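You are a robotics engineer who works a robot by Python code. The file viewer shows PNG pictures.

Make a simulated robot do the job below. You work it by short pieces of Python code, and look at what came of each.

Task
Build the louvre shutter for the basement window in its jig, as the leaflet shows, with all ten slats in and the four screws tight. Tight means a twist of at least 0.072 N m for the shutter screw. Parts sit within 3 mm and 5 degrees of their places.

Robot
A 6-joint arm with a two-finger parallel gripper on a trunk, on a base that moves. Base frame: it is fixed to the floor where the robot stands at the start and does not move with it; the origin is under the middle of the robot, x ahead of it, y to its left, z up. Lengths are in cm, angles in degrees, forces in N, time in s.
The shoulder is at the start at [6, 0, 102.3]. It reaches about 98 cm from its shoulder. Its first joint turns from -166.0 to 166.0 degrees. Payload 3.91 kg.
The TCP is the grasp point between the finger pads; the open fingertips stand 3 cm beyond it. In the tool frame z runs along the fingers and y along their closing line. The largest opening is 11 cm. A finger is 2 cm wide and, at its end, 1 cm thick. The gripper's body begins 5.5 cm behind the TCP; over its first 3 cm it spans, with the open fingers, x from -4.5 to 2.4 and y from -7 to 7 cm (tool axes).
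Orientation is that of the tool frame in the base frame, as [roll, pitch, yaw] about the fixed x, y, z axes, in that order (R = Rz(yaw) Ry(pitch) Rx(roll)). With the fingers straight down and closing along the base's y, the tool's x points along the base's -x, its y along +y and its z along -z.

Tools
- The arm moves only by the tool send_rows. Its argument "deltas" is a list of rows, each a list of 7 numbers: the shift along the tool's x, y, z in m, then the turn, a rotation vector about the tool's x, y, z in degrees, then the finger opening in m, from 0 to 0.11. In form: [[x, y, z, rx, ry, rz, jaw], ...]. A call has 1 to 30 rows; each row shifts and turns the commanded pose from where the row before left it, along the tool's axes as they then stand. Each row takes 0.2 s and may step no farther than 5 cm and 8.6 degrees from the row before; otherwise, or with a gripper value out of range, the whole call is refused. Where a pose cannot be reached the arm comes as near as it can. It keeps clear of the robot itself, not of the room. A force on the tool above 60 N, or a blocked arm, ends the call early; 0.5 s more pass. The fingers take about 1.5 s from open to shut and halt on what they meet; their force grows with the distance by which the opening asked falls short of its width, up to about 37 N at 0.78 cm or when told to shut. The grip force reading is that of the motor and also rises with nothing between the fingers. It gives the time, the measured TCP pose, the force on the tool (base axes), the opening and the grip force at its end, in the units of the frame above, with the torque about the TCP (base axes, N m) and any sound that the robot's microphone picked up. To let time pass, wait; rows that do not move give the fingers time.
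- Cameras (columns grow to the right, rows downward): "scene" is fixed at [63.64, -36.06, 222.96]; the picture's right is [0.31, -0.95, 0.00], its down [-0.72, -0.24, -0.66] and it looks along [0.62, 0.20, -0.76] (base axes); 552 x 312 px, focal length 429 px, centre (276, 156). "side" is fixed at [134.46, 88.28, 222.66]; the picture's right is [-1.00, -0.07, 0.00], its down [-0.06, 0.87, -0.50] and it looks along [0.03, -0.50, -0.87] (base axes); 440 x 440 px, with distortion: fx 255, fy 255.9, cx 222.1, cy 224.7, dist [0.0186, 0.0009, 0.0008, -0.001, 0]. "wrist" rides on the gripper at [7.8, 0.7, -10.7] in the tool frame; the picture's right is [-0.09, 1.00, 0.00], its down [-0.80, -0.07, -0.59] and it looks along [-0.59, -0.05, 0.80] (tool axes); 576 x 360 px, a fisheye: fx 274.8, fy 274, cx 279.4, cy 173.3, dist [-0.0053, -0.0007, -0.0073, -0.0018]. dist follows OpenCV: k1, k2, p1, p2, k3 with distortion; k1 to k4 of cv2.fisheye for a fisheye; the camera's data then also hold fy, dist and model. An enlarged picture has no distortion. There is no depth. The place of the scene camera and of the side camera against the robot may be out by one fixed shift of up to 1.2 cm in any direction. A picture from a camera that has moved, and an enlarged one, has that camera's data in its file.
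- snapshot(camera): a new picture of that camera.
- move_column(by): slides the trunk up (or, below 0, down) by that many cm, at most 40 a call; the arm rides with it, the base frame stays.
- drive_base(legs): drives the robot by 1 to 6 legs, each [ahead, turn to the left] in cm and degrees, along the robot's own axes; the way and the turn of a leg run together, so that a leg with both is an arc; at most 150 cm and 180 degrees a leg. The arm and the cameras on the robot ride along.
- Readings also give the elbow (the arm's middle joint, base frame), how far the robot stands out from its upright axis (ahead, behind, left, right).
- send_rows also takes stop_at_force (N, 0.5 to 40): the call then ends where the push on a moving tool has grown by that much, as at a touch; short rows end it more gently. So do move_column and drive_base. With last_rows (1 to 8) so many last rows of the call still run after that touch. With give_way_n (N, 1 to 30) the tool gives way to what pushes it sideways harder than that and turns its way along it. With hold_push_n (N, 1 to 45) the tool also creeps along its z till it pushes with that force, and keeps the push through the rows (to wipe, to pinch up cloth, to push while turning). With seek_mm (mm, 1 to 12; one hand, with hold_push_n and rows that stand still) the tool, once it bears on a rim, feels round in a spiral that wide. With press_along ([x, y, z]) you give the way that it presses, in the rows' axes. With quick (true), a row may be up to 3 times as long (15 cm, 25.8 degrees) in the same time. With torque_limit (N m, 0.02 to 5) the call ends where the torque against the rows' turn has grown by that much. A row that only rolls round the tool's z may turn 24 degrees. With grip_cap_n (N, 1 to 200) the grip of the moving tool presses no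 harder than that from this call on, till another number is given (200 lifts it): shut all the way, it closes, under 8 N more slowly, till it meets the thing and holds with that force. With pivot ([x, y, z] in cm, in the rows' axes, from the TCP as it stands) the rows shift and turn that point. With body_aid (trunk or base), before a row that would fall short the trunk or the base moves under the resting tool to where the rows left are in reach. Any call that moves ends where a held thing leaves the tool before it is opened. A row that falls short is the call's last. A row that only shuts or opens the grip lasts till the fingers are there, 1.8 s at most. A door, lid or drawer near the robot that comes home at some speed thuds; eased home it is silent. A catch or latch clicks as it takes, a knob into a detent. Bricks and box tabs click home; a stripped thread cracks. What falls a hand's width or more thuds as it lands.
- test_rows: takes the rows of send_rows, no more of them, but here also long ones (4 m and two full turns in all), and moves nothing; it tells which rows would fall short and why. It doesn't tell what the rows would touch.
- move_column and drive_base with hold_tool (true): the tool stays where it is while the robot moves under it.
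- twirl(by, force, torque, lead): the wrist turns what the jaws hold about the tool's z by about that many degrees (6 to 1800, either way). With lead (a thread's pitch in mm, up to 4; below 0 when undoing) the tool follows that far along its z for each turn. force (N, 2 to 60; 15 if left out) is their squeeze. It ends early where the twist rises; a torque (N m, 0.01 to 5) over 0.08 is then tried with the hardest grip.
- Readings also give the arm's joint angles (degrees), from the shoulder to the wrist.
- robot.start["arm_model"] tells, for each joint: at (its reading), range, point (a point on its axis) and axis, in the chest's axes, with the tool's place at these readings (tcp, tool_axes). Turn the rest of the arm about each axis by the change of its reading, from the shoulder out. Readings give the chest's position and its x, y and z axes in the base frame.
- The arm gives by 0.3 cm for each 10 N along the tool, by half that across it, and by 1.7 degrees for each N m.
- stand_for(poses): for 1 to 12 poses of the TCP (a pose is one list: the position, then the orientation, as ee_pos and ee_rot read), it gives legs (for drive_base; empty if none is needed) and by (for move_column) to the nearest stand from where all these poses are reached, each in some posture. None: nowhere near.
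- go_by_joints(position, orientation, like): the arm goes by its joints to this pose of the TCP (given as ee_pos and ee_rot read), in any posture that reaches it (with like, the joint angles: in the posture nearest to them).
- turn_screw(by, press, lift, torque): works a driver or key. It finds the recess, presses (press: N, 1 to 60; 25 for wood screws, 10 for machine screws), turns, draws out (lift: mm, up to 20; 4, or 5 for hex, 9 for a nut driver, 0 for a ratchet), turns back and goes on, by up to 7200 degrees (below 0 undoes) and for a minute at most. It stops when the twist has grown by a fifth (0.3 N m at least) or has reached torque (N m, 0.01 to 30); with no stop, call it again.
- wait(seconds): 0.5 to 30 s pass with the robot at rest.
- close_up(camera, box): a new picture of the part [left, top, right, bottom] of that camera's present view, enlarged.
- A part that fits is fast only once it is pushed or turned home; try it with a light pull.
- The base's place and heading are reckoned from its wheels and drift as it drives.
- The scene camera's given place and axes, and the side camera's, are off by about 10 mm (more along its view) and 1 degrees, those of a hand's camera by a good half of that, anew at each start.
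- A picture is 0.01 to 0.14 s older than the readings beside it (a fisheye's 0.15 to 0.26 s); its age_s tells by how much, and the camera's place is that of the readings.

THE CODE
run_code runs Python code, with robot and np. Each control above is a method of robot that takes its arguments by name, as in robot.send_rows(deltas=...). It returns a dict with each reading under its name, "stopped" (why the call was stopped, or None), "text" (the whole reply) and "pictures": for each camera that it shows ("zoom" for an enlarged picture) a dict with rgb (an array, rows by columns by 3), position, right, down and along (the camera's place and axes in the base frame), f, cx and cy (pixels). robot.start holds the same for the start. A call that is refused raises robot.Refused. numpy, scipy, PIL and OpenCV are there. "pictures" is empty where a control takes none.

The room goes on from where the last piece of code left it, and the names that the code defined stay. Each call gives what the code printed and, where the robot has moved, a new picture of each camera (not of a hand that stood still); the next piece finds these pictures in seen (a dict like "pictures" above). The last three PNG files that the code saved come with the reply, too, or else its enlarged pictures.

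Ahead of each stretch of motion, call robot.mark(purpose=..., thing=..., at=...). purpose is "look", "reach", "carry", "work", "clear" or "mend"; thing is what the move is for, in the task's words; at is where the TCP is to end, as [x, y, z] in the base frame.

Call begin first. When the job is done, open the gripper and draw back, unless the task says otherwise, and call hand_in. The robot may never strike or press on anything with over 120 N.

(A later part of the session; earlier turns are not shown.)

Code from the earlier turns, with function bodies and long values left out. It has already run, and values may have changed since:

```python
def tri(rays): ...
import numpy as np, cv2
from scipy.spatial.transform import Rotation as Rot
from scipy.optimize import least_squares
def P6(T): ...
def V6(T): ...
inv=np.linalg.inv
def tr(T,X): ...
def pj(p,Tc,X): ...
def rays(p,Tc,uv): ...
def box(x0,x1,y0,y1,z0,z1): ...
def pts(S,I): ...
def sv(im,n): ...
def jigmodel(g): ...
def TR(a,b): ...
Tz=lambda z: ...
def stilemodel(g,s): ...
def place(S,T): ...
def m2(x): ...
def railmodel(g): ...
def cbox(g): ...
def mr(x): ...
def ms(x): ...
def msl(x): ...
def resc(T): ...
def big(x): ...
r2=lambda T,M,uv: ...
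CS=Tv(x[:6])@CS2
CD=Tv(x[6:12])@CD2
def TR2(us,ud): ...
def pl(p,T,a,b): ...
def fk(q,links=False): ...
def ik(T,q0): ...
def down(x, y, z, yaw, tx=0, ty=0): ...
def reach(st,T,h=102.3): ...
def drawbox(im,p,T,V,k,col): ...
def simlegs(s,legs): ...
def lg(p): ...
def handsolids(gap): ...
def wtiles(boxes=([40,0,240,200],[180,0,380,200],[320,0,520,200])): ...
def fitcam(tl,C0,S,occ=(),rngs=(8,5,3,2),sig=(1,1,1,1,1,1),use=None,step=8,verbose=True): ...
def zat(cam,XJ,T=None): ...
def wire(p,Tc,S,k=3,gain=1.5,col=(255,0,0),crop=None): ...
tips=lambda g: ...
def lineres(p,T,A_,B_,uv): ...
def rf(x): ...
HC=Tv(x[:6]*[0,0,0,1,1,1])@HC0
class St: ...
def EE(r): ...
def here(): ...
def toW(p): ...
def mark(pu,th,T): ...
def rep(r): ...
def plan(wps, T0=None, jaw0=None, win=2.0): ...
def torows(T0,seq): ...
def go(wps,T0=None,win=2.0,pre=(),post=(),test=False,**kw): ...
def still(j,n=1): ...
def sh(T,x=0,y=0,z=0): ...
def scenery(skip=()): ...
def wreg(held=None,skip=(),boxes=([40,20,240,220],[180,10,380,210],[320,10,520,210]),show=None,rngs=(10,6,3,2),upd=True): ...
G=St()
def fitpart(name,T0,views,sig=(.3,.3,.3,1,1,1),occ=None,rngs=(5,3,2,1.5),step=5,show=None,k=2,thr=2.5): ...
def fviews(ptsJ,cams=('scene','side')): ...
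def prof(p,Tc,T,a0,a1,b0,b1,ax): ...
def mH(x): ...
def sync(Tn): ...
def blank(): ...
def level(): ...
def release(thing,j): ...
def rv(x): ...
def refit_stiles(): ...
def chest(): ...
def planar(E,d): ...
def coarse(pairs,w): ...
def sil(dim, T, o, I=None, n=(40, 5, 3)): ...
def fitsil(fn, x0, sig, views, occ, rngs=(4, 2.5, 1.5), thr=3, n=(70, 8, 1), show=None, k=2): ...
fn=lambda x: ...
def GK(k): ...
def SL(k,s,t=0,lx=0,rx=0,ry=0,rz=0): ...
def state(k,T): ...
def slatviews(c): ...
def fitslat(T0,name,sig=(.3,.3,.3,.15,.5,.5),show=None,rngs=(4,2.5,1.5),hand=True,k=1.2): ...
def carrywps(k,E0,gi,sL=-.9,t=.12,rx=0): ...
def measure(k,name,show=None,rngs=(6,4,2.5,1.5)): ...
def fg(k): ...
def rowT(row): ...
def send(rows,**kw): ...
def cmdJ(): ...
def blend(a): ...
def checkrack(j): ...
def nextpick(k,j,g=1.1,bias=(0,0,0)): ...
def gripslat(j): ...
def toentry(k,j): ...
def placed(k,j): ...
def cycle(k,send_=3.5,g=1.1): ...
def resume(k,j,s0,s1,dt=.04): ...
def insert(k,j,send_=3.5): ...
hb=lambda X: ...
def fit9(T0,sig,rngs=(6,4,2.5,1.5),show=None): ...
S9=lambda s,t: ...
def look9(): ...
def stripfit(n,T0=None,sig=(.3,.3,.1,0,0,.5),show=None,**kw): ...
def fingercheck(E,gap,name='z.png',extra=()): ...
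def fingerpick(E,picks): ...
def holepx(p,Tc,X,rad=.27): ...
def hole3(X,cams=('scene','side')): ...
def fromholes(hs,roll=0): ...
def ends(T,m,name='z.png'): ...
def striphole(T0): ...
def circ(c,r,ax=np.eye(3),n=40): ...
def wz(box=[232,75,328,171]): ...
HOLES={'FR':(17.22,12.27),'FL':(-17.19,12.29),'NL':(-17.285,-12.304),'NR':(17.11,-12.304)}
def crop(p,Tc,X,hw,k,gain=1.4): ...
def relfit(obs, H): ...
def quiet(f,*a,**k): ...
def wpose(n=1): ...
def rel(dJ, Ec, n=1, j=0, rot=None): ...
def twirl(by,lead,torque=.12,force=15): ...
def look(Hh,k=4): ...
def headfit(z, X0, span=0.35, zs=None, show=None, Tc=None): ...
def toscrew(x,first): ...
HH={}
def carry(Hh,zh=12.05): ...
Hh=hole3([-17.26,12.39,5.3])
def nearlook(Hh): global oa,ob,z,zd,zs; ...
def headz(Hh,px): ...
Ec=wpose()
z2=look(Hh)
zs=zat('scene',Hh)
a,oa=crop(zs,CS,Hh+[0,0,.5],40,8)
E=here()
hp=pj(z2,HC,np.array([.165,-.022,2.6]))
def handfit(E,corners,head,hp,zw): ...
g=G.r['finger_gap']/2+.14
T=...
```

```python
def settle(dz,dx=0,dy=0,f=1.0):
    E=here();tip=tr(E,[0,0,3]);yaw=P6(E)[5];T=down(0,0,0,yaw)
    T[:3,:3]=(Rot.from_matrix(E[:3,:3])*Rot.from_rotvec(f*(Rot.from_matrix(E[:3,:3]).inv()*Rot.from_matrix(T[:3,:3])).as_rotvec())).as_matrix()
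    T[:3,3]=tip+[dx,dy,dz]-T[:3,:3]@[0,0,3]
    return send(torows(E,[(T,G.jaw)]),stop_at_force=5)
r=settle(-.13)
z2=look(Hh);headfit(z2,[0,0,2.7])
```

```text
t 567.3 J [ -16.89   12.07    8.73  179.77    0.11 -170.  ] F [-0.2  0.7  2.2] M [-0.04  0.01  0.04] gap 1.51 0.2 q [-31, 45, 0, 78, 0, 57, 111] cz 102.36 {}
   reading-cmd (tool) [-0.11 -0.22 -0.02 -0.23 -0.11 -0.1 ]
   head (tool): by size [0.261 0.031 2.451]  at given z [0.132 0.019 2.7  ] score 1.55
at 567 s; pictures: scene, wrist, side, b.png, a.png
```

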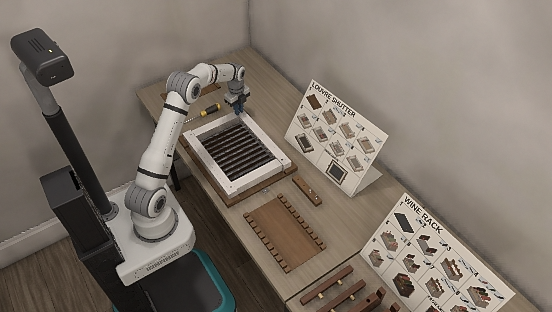

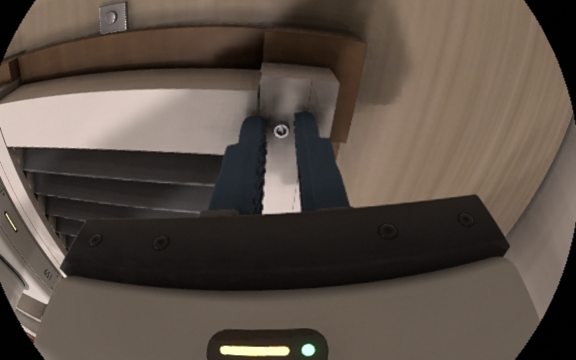

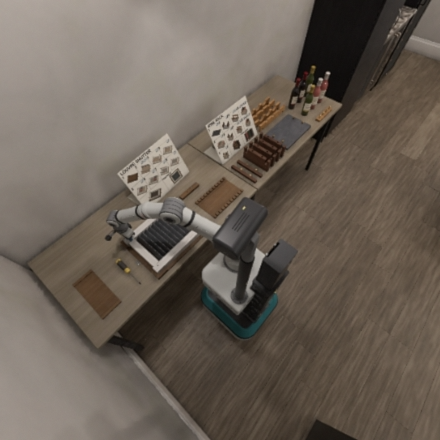

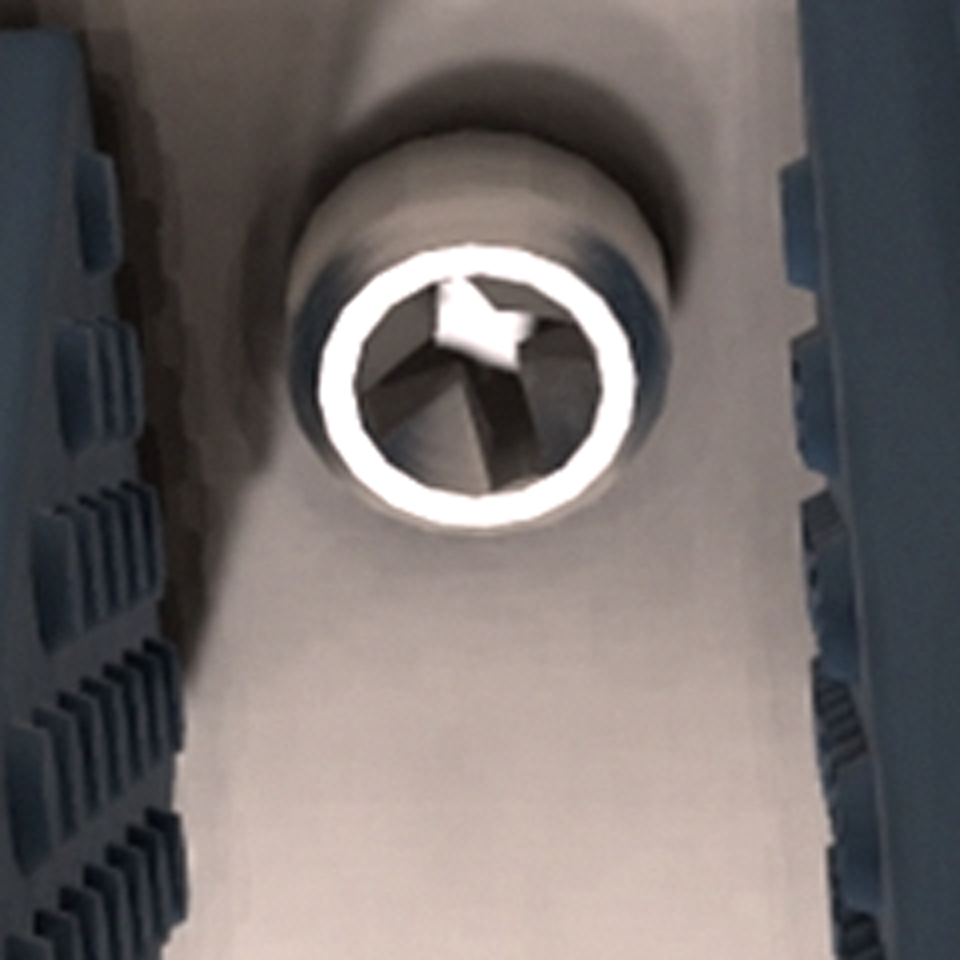

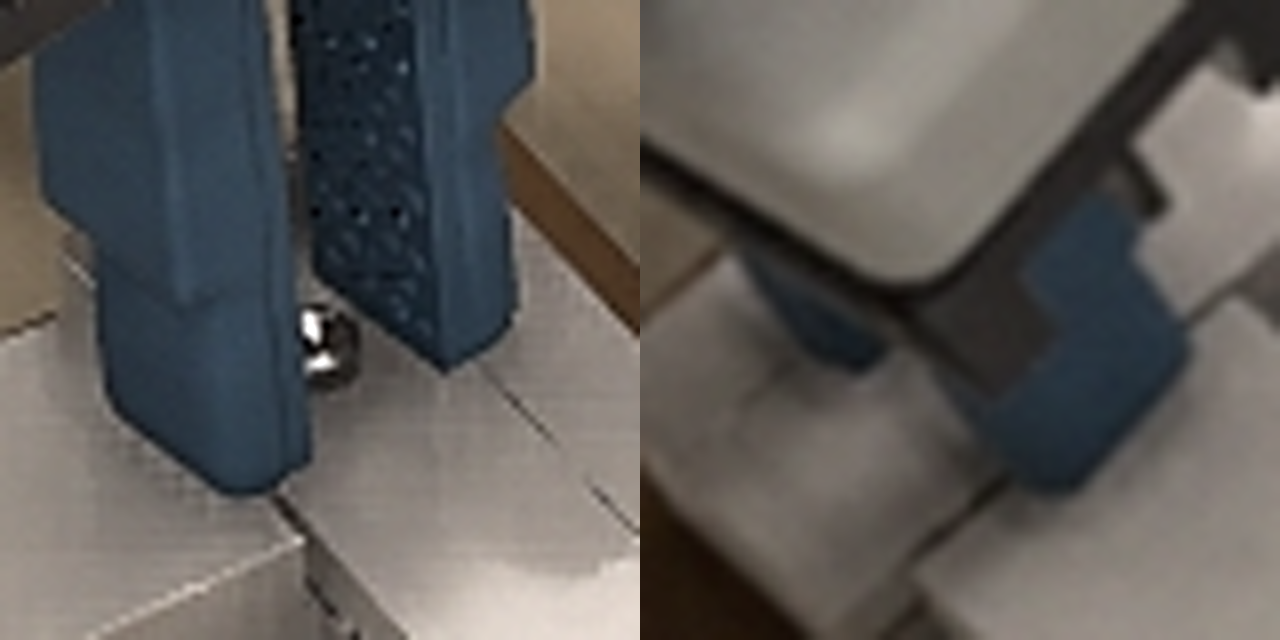

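```python
r=twirl(720,.1)
z2=look(Hh);headfit(z2,[0,0,2.7])
```

```text
t: 599.0
ee_pos: [198.25, 26.05, 90.38]
ee_rot: [179.9, 0.4, 123.3]
contact_force: [-0.1, -0.3, 0.6]
mean force: [-0.11, -0.15, 0.26]
wrist_torque: [0.01, 0.02, -0.04]
finger_gap: 1.55
finger_force: 0.1
joint angles: [-31.1, 45.3, 0.0, 77.4, -0.4, 57.1, 52.2]
elbow: [164.9, 29.17, 127.93]
trunk travel left (down, up): [-44.8, 16.2]
robot x, y, heading: [129.31, 34.97, -35.9]
stands out: [66.7, 26.0, 39.3, 26.3]
chest position: [129.24, 35.0, 102.36]
chest axes: [[0.8096, -0.587, -0.0002], [0.587, 0.8096, -0.0001], [0.0002, -0.0001, 1.0]]
fingers rolled: 121.0
strokes: 4
stopped: it turns too hard, or the strokes slip, at about 0.11 N m
J [ -17.07   12.2     8.73  179.88    0.07 -111.5 ]
   head (tool): by size [0.176 0.007 2.302]  at given z [-0.035 -0.012  2.7  ] score 1.32
at 599 s; pictures: scene, wrist, side, b.png, a.png
```

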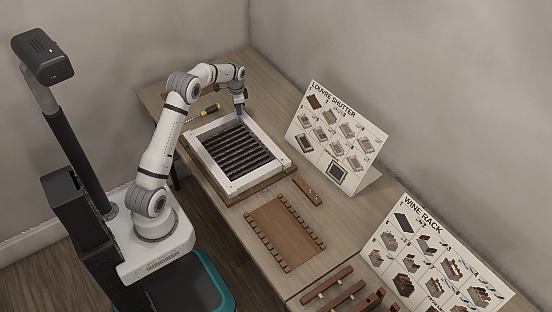

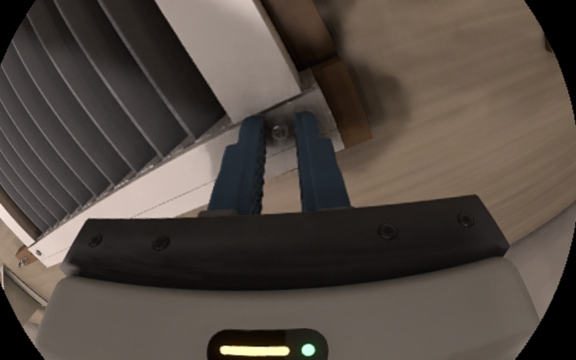

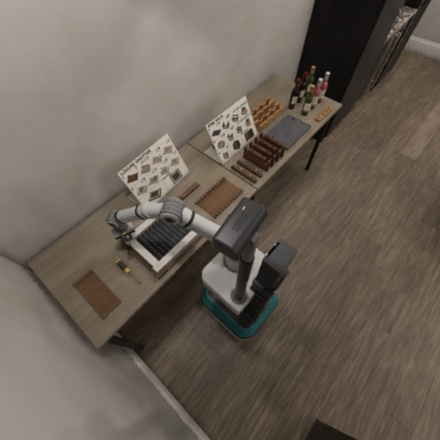

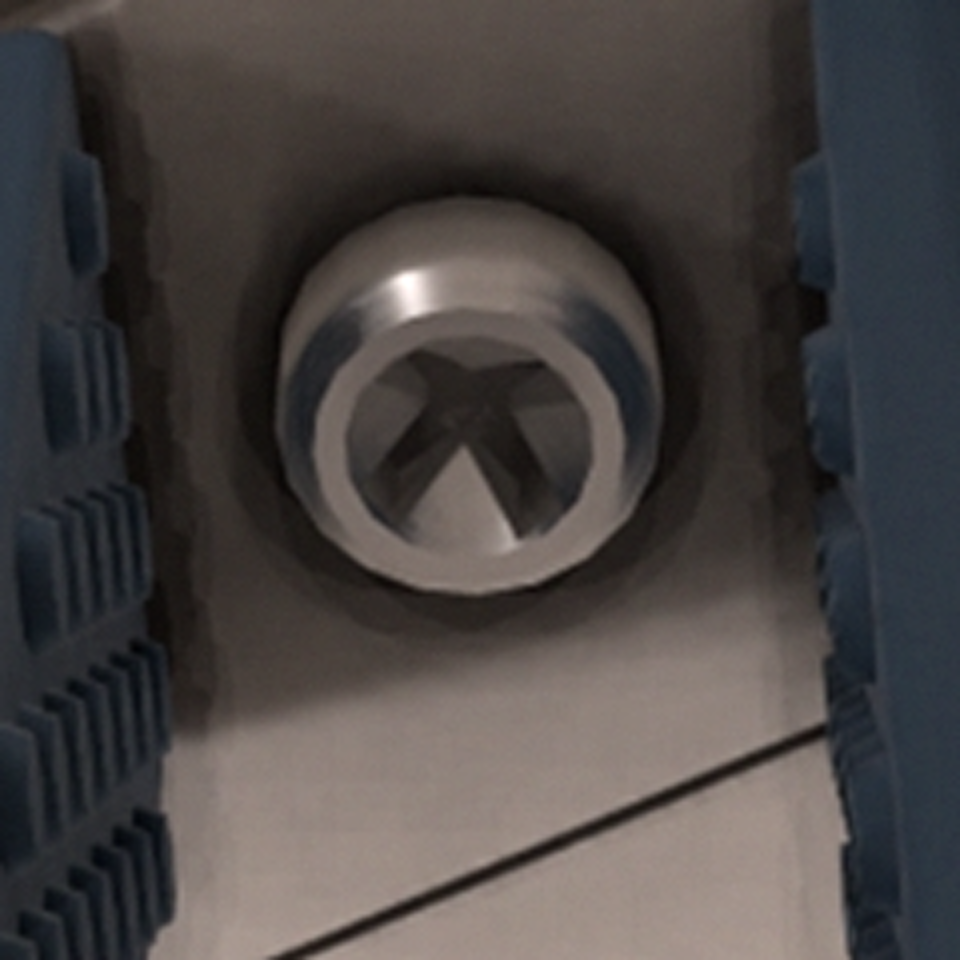

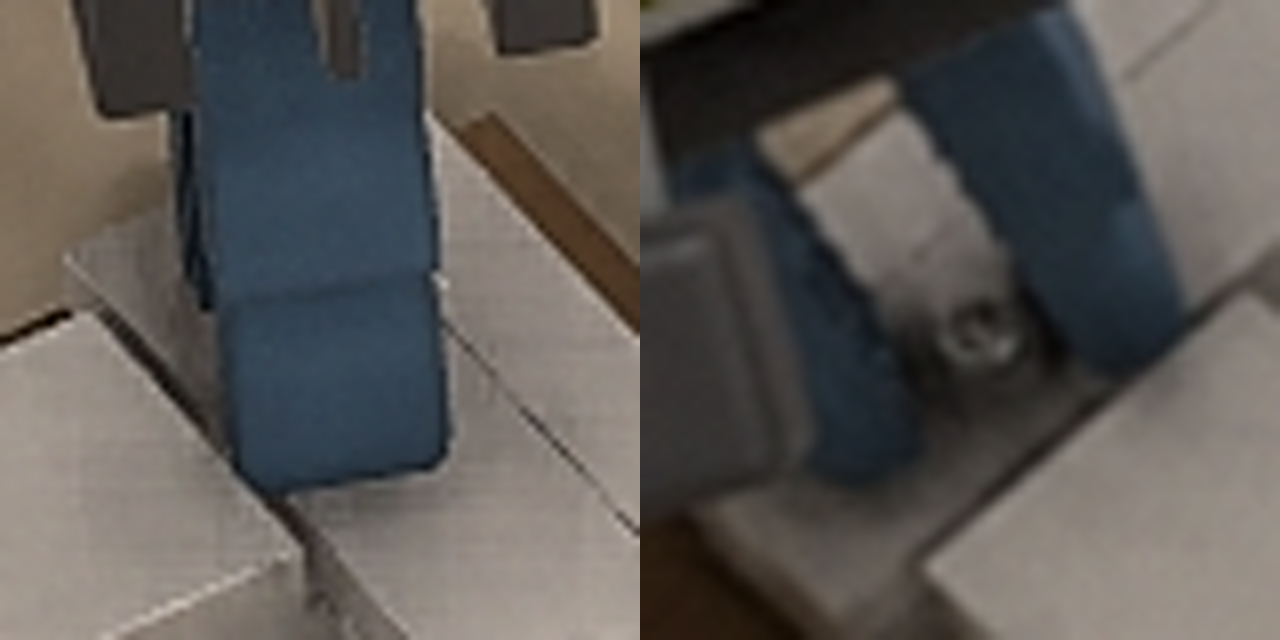

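```python
s=robot.snapshot(camera='wrist');print({k:v for k,v in s.items() if k!='pictures'})
M=np.array([l['wrist_torque'] for l in G.log if 'wrist_torque' in l][-25:]);print(M.mean(0),M.std(0))
blank()
```

```text
{'stopped': None, 'text': 'taken', 'taken': ''}
[ 0.001  0.011 -0.008] [0.021 0.022 0.026]
at 599 s; pictures: z.png
```

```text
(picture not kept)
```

```python
r=send(still(0))
r=send([[0,0,0,0,0,4,0]]*6,torque_limit=.16)
Ms=[r['wrist_torque']];Fs=[]
for i in range(6):
    w=robot.wait(seconds=.5);Ms.append(w['wrist_torque']);Fs.append(w.get('mean force',w['contact_force']))
print(np.array(Ms)[:,2],np.mean(Ms,0).round(3),np.mean(Fs,0).round(2),w['finger_gap'])
z2=look(Hh)
```

```text
t 599.8 J [ -17.07   12.21    8.72  179.98    0.07 -111.4 ] F [0.7 0.2 0.7] M [-0.02 -0.02 -0.03] gap 0.74 37.3 q [-31, 45, 0, 77, 0, 57, 52] cz 102.36 {'mean force': [-0.37, 0.01, 0.28]}
   reading-cmd (tool) [-0.01  0.    0.01  0.1   0.   -0.1 ]
t 602.2 J [ -17.1    12.19    8.73 -179.79   -0.11 -135.2 ] F [ 0.4 -0.9  0.2] M [-0.01 -0.01  0.09] gap 0.74 36.8 q [-31, 45, 0, 77, 0, 57, 76] cz 102.36 {}
   reading-cmd (tool) [ 0.03  0.01 -0.    0.35  0.13 -0.3 ]
[0.09 0.05 0.   0.04 0.04 0.05 0.03] [0.004 0.016 0.043] [-0.98  0.28 -0.09] 0.74
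at 605 s; pictures: scene, wrist, side, b.png, a.png
```

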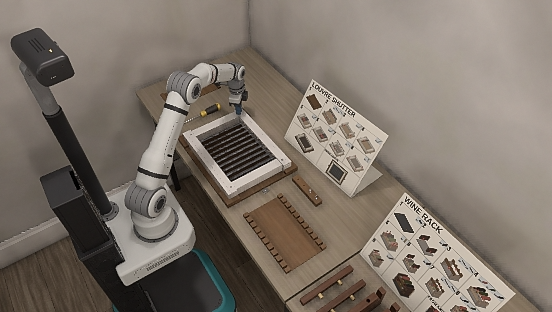

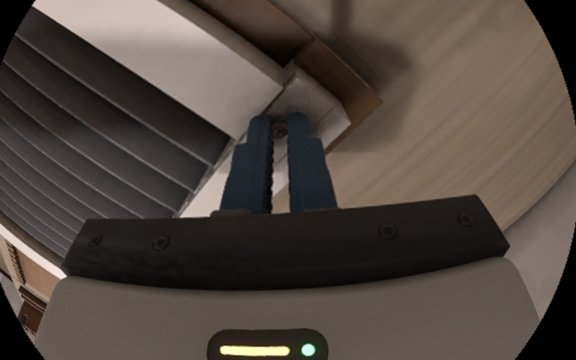

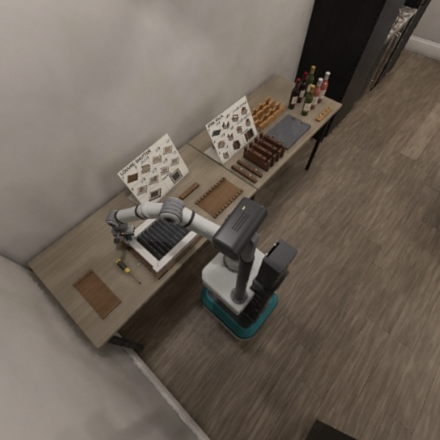

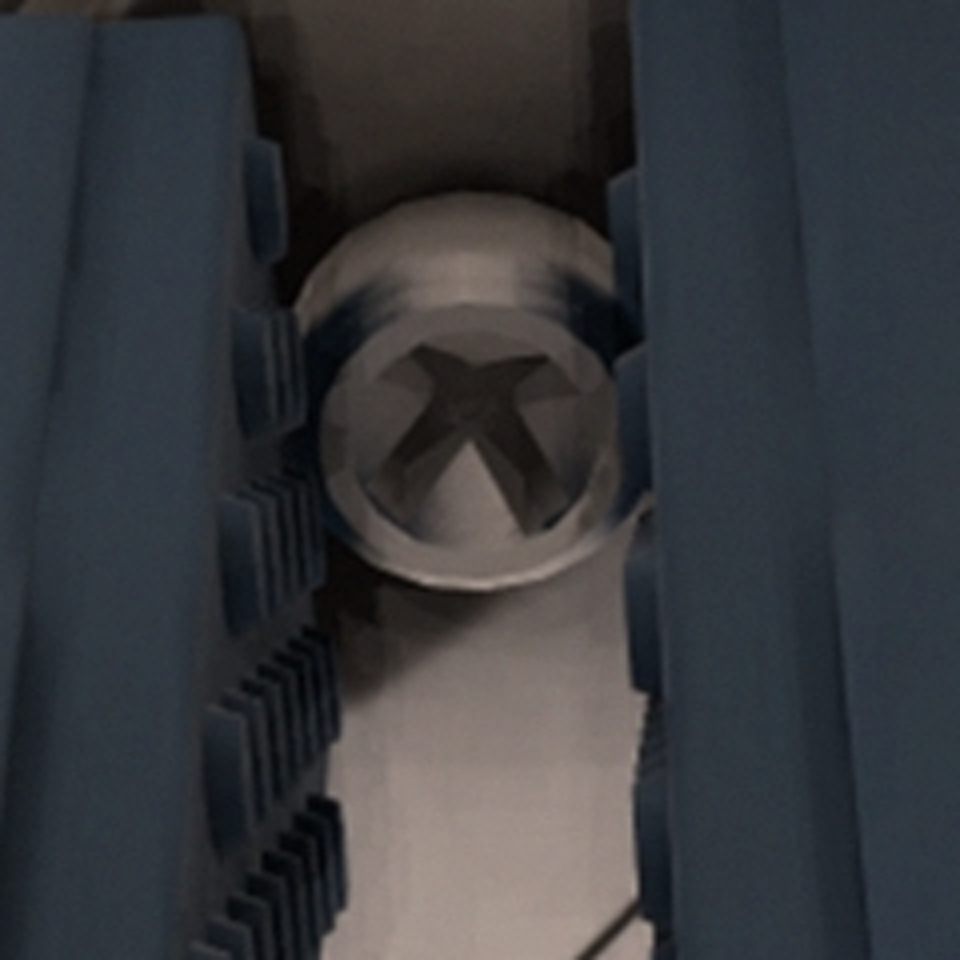

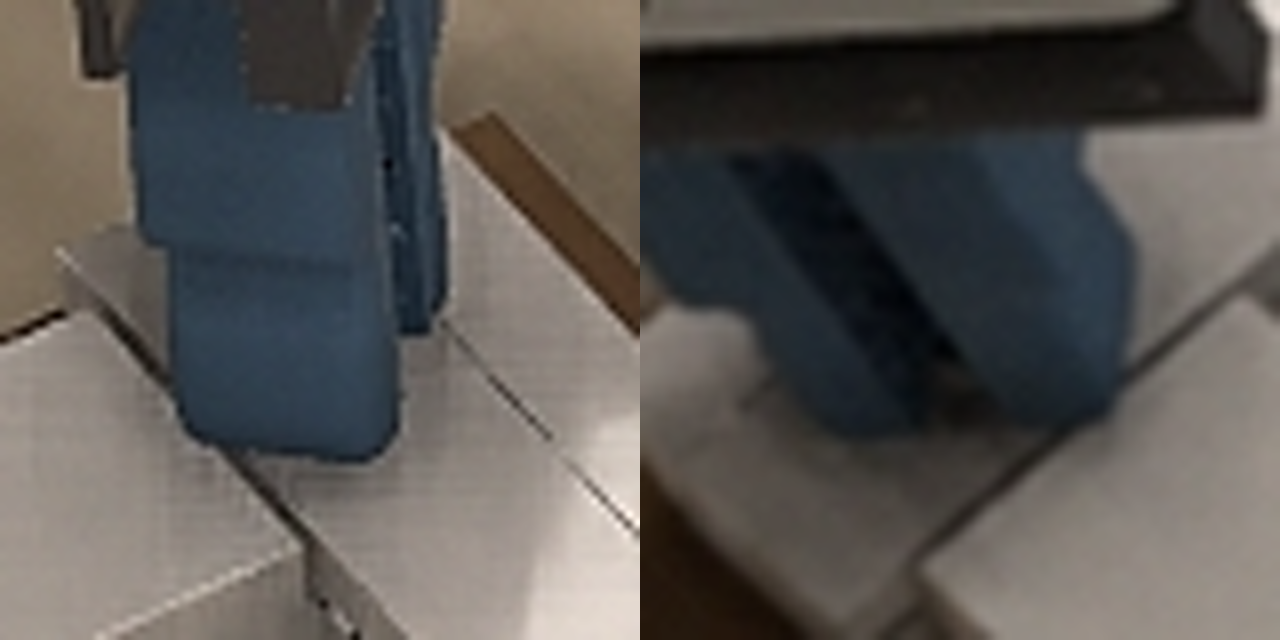

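```python
r=send([[0,0,0,0,0,2,0]]*14,torque_limit=.09)
print(r['text'])
z2=look(Hh)
```

```text
t 606.1 J [ -17.1    12.21    8.73 -179.78   -0.   -136.8 ] F [-1.  -0.5  0.6] M [-0.02 -0.01  0.  ] gap 0.74 36.6 q [-31, 46, 0, 77, 0, 58, 77] cz 102.36 {'stopped': 'stopped in row 3: the torque grew by the amount asked; the commanded pose is now the measured one'}
   reading-cmd (tool) [-0.  0.  0.  0.  0.  0.]
t: 606.1
ee_pos: [198.28, 26.07, 90.38]
ee_rot: [-179.9, 0.3, 98.0]
contact_force: [0.2, 1.1, 0.6]
wrist_torque: [0.0, 0.02, 0.0]
finger_gap: 0.74
finger_force: 36.6
joint angles: [-31.1, 45.5, 0.0, 77.0, -0.4, 57.5, 77.4]
elbow: [165.22, 28.51, 127.67]
joints allow a turn about the tool's z of: [90.0, -250.0]
trunk travel left (down, up): [-44.8, 16.2]
robot x, y, heading: [129.31, 34.97, -35.9]
stands out: [66.9, 26.0, 41.9, 26.3]
chest position: [129.23, 35.0, 102.36]
chest axes: [[0.8096, -0.587, -0.0001], [0.587, 0.8096, 0.0], [0.0001, 0.0, 1.0]]
stopped in row 3: the torque grew by the amount asked; the commanded pose is now the measured one
at 606 s; pictures: scene, wrist, side, b.png, a.png
```

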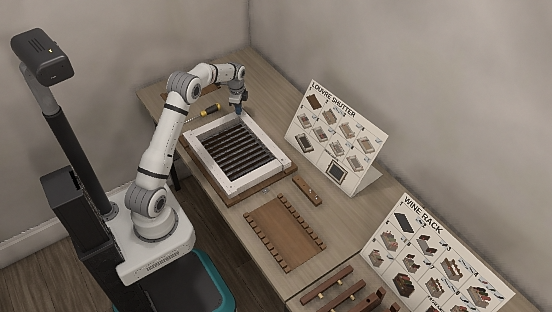

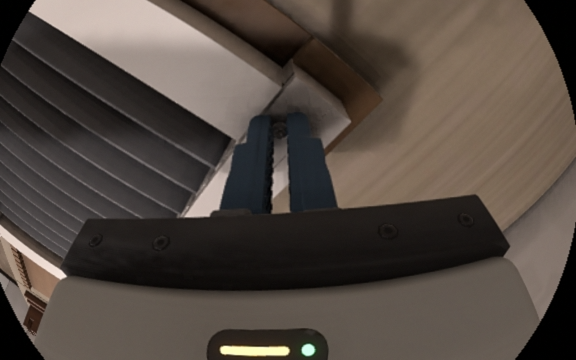

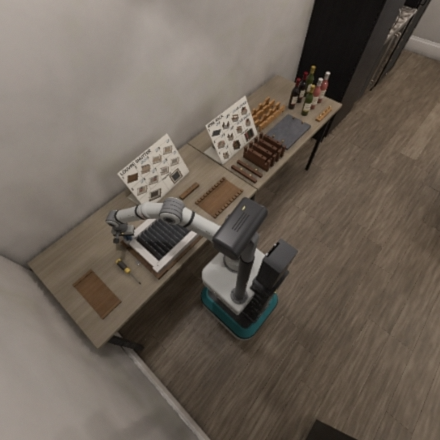

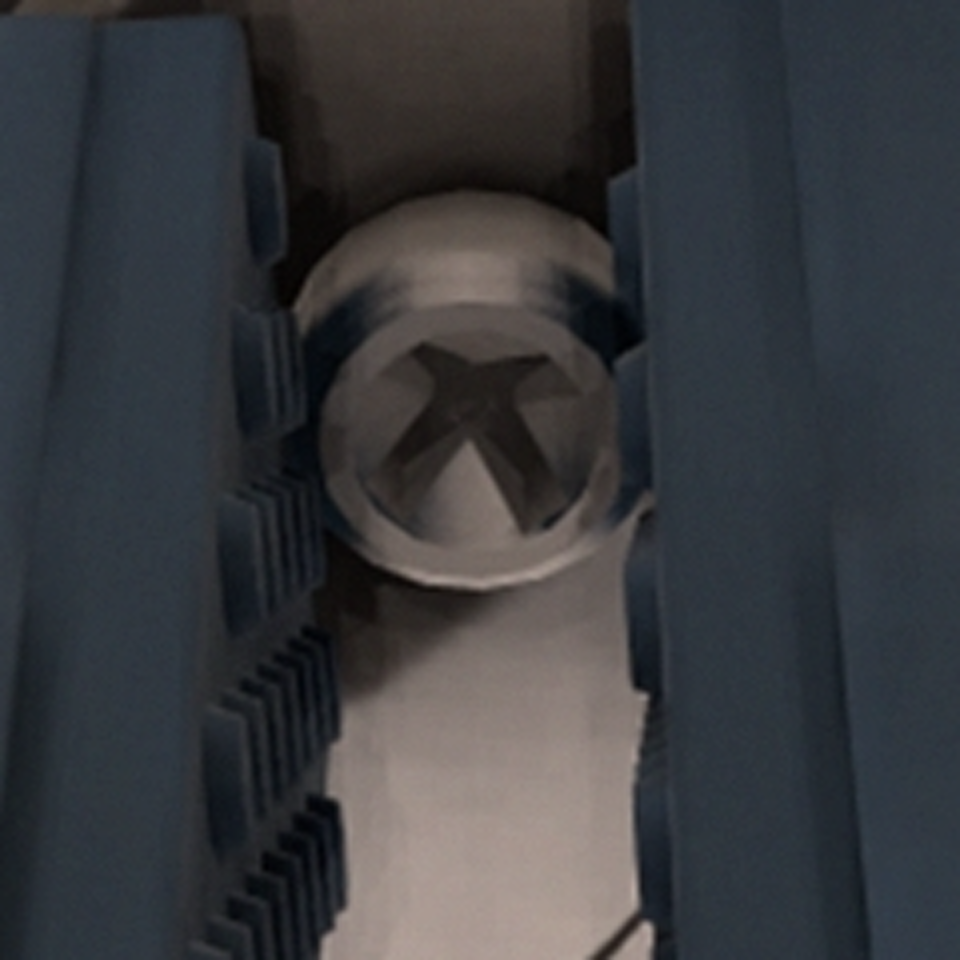

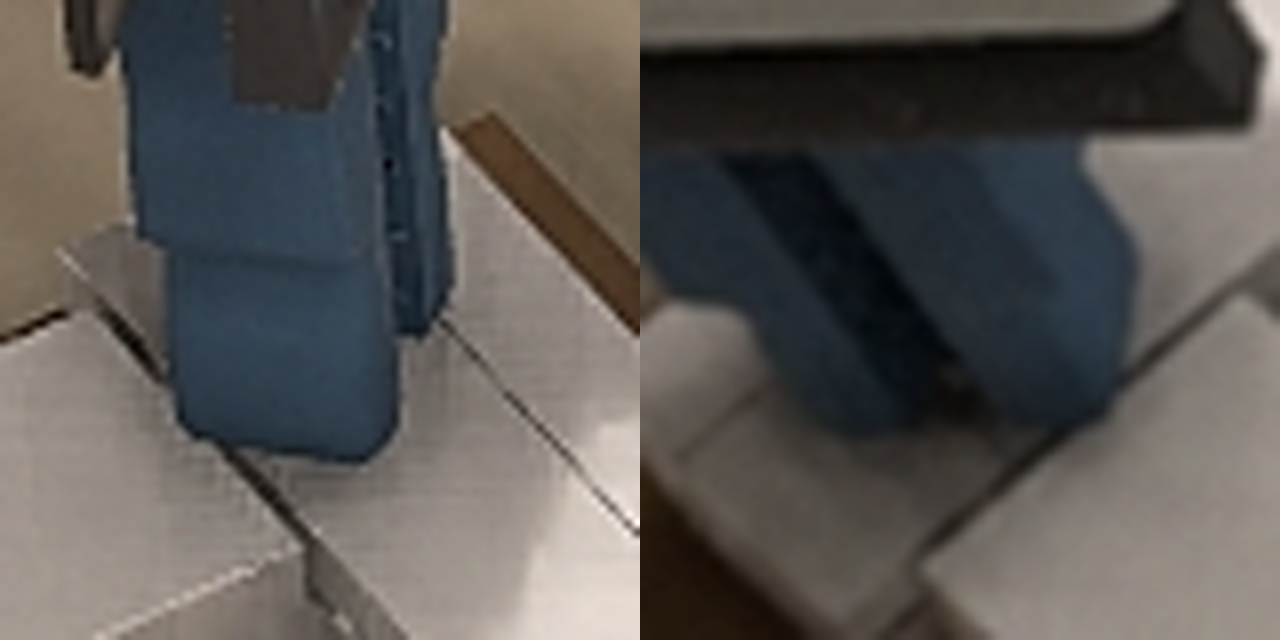

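```python
def toscrew(x,first):
    Th=down(x,13.57,7.5,-90);mark('reach','screw',sh(Th,z=-1.2))
    return go(first+[(down(x-1.5,13.4,10.0,-90),2.0,4.0),(Th,2.0,1.3)])
mark('clear','screw',sh(here(),z=1.8))
r=send(still(1.7))
r=toscrew(34.98,[(sh(cmdJ(),z=2.2),2.0,1.1)])
Ew=wreg(upd=False,rngs=(8,4,2,1.5))
z=wz([232,50,328,146]);zt=Ew[2,3]-3.7
Xf,Xz=headfit(z,[0,0,zt],show='b.png');print(tr(Ew,Xz).round(3))
zs=zat('scene',Hh);a,oa=crop(zs,CS,Hh+[0,0,.3],25,14,1.2);zd=zat('side',Hh);b,ob=crop(zd,CD,Hh+[0,0,.3],14,25,1.2);sv(np.hstack([a,b]),'a.png');print(oa,ob)
```

```text
t 606.6 J [ -17.04   12.28    8.87 -179.78   -0.   -136.8 ] F [0.1 1.1 0.2] M [-0.06 -0.02  0.02] gap 1.75 0.1 q [-31, 46, 0, 77, 0, 58, 77] cz 102.36 {'mean force': [-0.51, 0.17, 0.28]}
   reading-cmd (tool) [-0.09  0.01 -0.14  0.    0.    0.  ]
t 610.9 J [  34.84   13.53    7.47 -179.94    0.2   -90.  ] F [-0.1  0.2 -0.2] M [ 0.02  0.01 -0.01] gap 1.94 0.0 q [18, 40, 0, 89, 0, 50, -19] cz 102.36 {}
   reading-cmd (tool) [-0.02  0.07 -0.11  0.06 -0.2  -0.  ]
  (samples, inliers, med): [(33, 33, 0.05), (158, 158, 0.11), (440, 280, 0.27)]
  wreg shift [-0.129 -0.111 -0.202] turn [ 0.2  -0.04 -0.03] sd [0.016 0.008 0.007 0.03  0.041 0.014] -> [  34.72   13.41    7.27 -179.9     0.4   -90.03]
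   head (tool): by size [ 0.145 -0.225  3.112]  at given z [-0.085 -0.254  3.571] score 1.11
[34.976 13.525  3.701]
(252, 126) (203, 203)
at 611 s; pictures: scene, wrist, side, b.png, a.png
```

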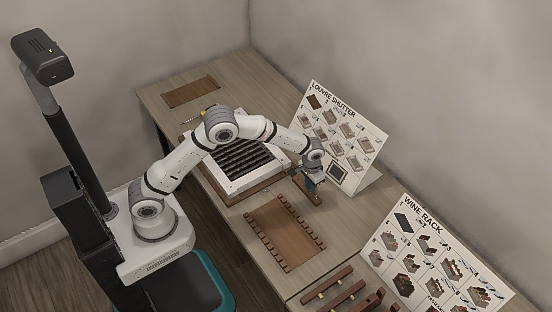

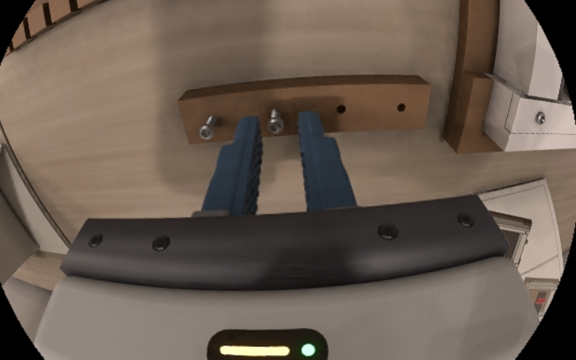

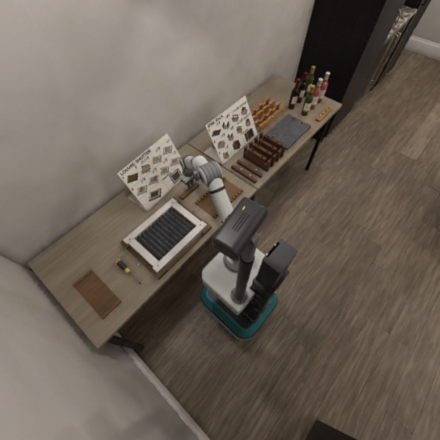

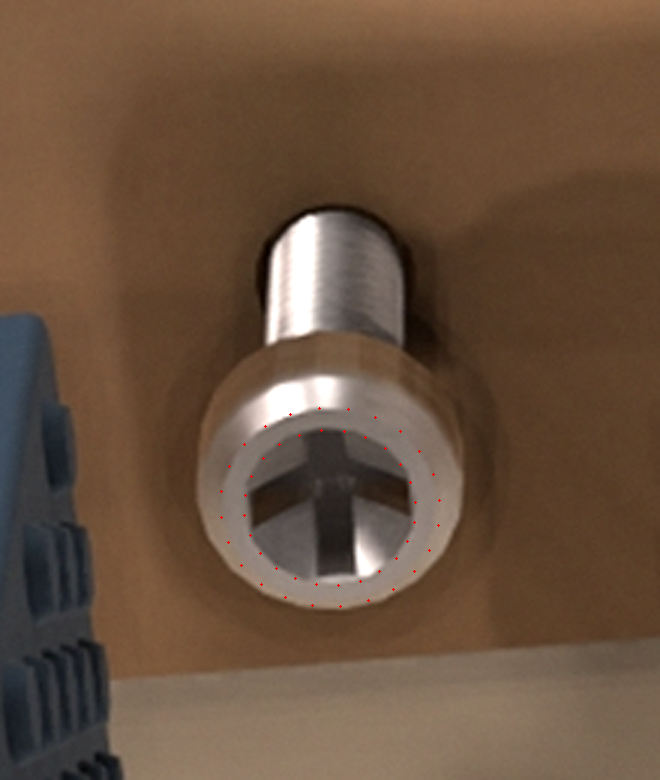

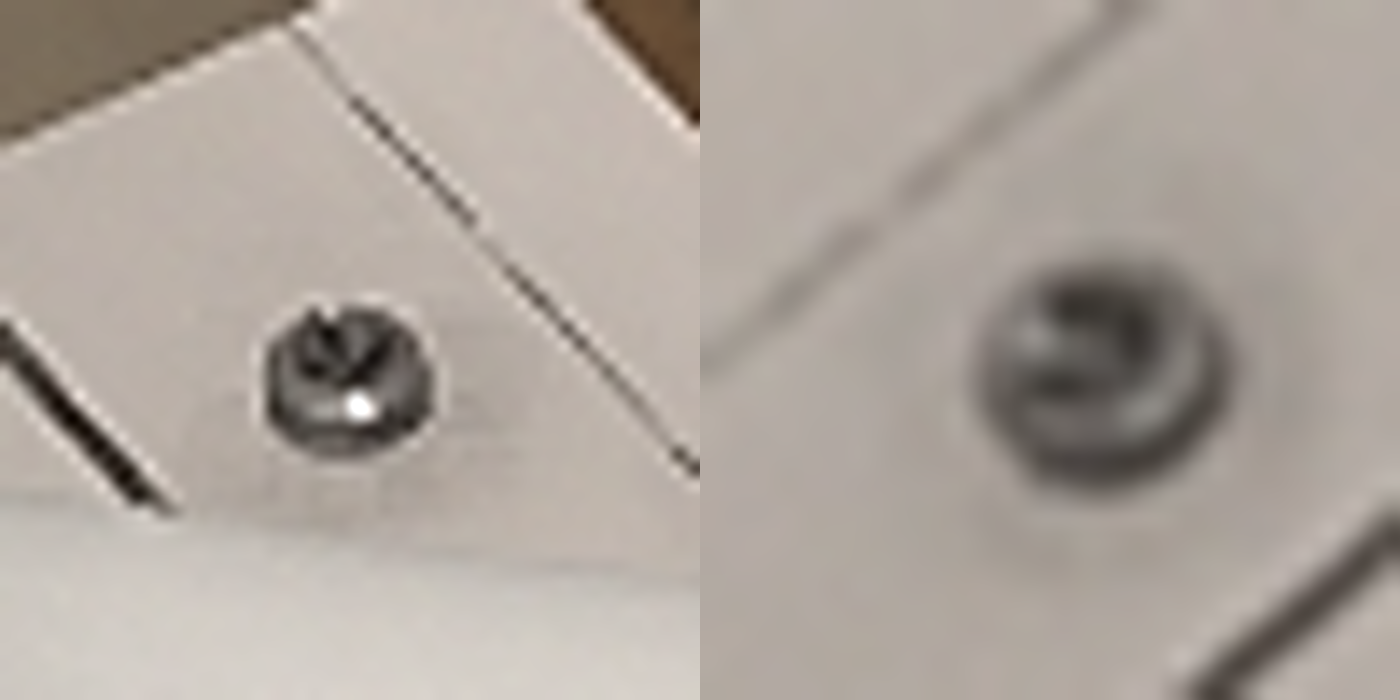

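```python
P_,e=tri([(CS[:3,3],rays(zs,CS,np.array([349,381])/14+oa)),(CD[:3,3],rays(zd,CD,np.array([402,372])/25+ob))]);print('head 2 centre',P_.round(3),np.round(e,3))
r=send(rel([.22,.09,-1.12],Ew,2,1.8))
Ew=wreg(upd=False,rngs=(8,4,2,1.5))
z=wz([232,70,328,166]);zt=Ew[2,3]-3.7
Xf,Xz=headfit(z,[0,0,zt],show='b.png');print(tr(Ew,Xz).round(3))
for k in('NL','NR'):
    print(k);HH[k]=hole3([*HOLES[k],5.3]);hole3([*HOLES[k],5.3],('side',))
views=[(zat('scene',X),CS) for X in ([14,-8,4],[0,-12,4],[-14,-8,4])]+[(zat('side',X),CD) for X in ([12,-4,4],[-12,-4,4])]
for k in('r1','r2','B'):
    T1=fitpart(k,G.parts[k][1],views,sig=(.3,.3,.03,.1,.1,.5),rngs=(3,2,1.5,1.2))
    if k!='B': G.parts[k]=(G.parts[k][0],T1);print('rail holes',tr(T1,[[12.3,0,3.09],[-12.3,0,3.09]]).round(3))
```

```text
head 2 centre [-17.226  12.336   5.43 ] [0.003 0.003]
t 611.8 J [  35.     13.59    6.27 -179.94    0.1   -90.  ] F [-0.6  0.5  0.8] M [-0.   -0.01  0.01] gap 1.86 0.0 q [18, 42, 0, 89, 0, 49, -19] cz 102.36 {}
   reading-cmd (tool) [-0.01  0.14 -0.03  0.06 -0.1  -0.  ]
  (samples, inliers, med): [(33, 33, 0.1), (153, 152, 0.13), (426, 265, 0.28)]
  wreg shift [-0.123 -0.124 -0.174] turn [ 0.24 -0.16 -0.11] sd [0.014 0.007 0.007 0.027 0.037 0.013] -> [  34.87   13.47    6.1  -179.78    0.34  -90.1 ]
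   head (tool): by size [ 0.239 -0.046  1.873]  at given z [-0.048 -0.075  2.399] score 1.34
[34.958 13.531  3.701]
NL
   hole [-17.283 -12.305   5.298] miss 0.005 contrast 137
   hole [-17.284 -12.299   5.3  ] miss 0 contrast 137
NR
   hole [ 17.111 -12.31    5.312] miss 0.003 contrast 142
   hole [ 17.115 -12.302   5.3  ] miss 0 contrast 140
  (samples, inliers, med): [(0, 0, None), (1, 0, None), (116, 28, 0.35), (11, 11, 0.23), (121, 121, 0.07)]
  part r1 d [-0.004 -0.032 -0.031  0.073  0.044 -0.106] sd [0.02  0.006 0.012 0.081 0.074 0.039] -> [-17.19    0.001   1.336  -0.077   0.128  89.906]
rail holes [[-17.174  12.308   4.399]
 [-17.214 -12.292   4.454]]
  (samples, inliers, med): [(184, 184, 0.04), (53, 53, 0.04), (0, 0, None), (107, 106, 0.08), (30, 30, 0.09)]
  part r2 d [ 0.03  -0.01   0.013 -0.146  0.008  0.07 ] sd [0.015 0.005 0.006 0.066 0.051 0.035] -> [17.224 -0.066  1.391 -0.146  0.008 90.   ]
rail holes [[ 17.216  12.234   4.48 ]
 [ 17.216 -12.366   4.483]]
  (samples, inliers, med): [(124, 100, 0.05), (136, 79, 0.06), (74, 17, 0.24), (109, 101, 0.18), (96, 61, 0.43)]
  part B d [ 0.042  0.008  0.038  0.151  0.059 -0.028] sd [0.021 0.008 0.021 0.056 0.055 0.021] -> [  0.012 -11.031   1.16    0.151   0.026  -0.037]
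at 612 s; pictures: scene, wrist, side, b.png
```

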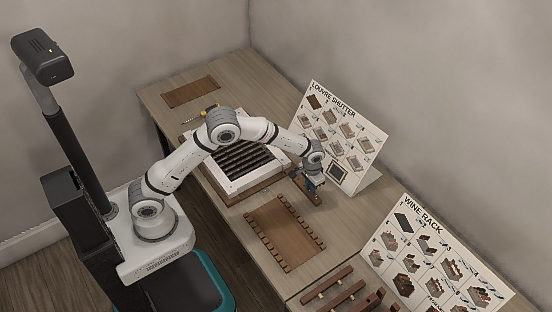

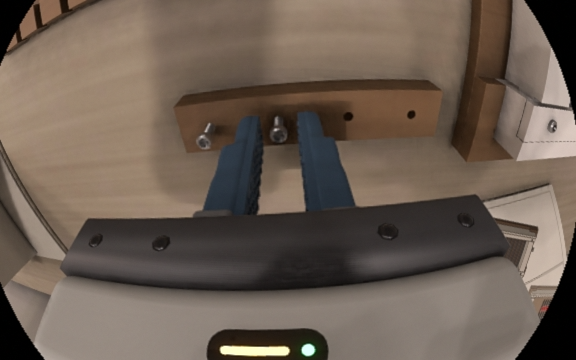

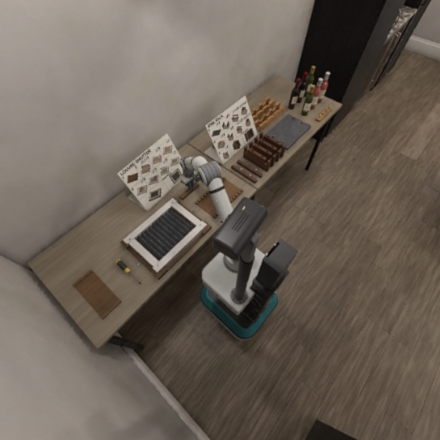

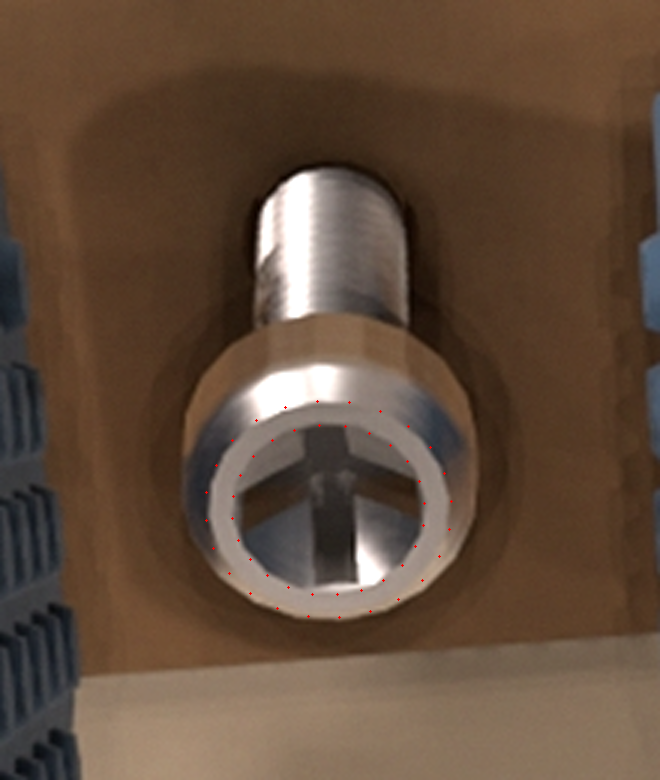

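```python
c=cmdJ();Tn=down(17.13,-12.32,8.6,-90)
seq=[(sh(c,z=7),0),(sh(Tn,z=4),0),(Tn,0),(down(17.13,-12.32,8.6,-160),0),(down(17.13,-12.32,8.6,-20),0)]
t=robot.test_rows(deltas=torows(c,seq));print(t['text'])
```

```text
every row is in reach
at 612 s; pictures: scene, wrist, side
```

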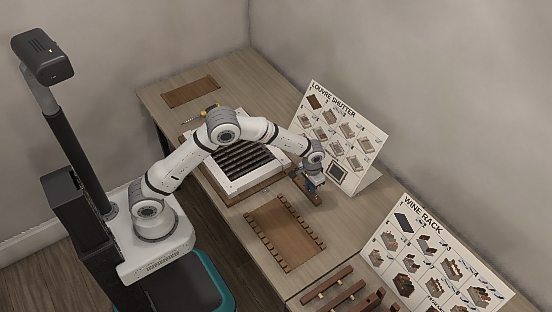

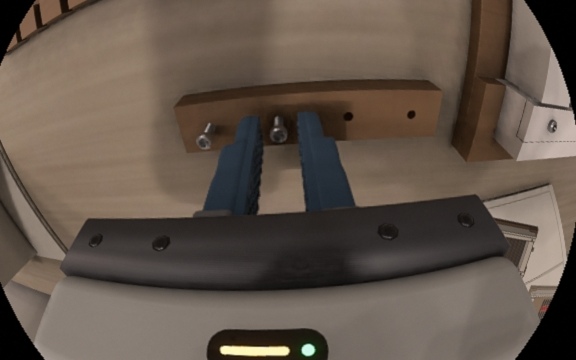

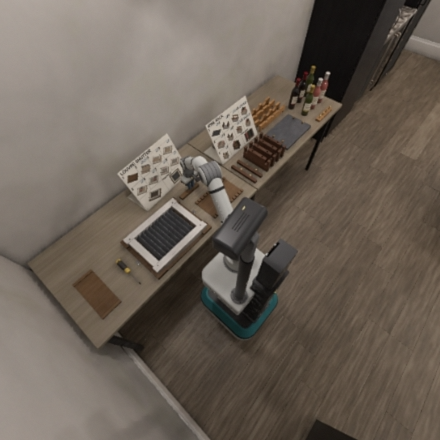

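```python
r=send([[0,-0.0007,0,0,0,0,0.016]]+still(0))
Hh=np.array([17.112,-12.305,5.3])
if .7<r['finger_gap']<.95:
    r=carry(Hh+[.05,.03,0],12.3)
    nearlook(Hh);print(oa,ob)
```

```text
t 612.8 J [  35.25   13.71    6.32 -179.94    0.1   -90.  ] F [ 0.6  0.8 -0. ] M [ 0.01 -0.01  0.02] gap 0.8 37.2 q [18, 42, 0, 89, 0, 49, -19] cz 102.36 {}
   reading-cmd (tool) [-0.12 -0.04 -0.08  0.06 -0.1  -0.  ]
t 616.3 J [ 17.08 -12.49  12.3  179.56  -0.1  -90.  ] F [-0.2 -0.5  0.7] M [0.02 0.01 0.01] gap 0.8 37.2 q [2, 3, 0, 141, 0, 36, -4] cz 102.36 {}
   reading-cmd (tool) [ 0.1   0.04 -0.02 -0.38 -0.01 -0.01]
(244, 118) (198, 198)
at 616 s; pictures: scene, wrist, side, b.png, a.png
```

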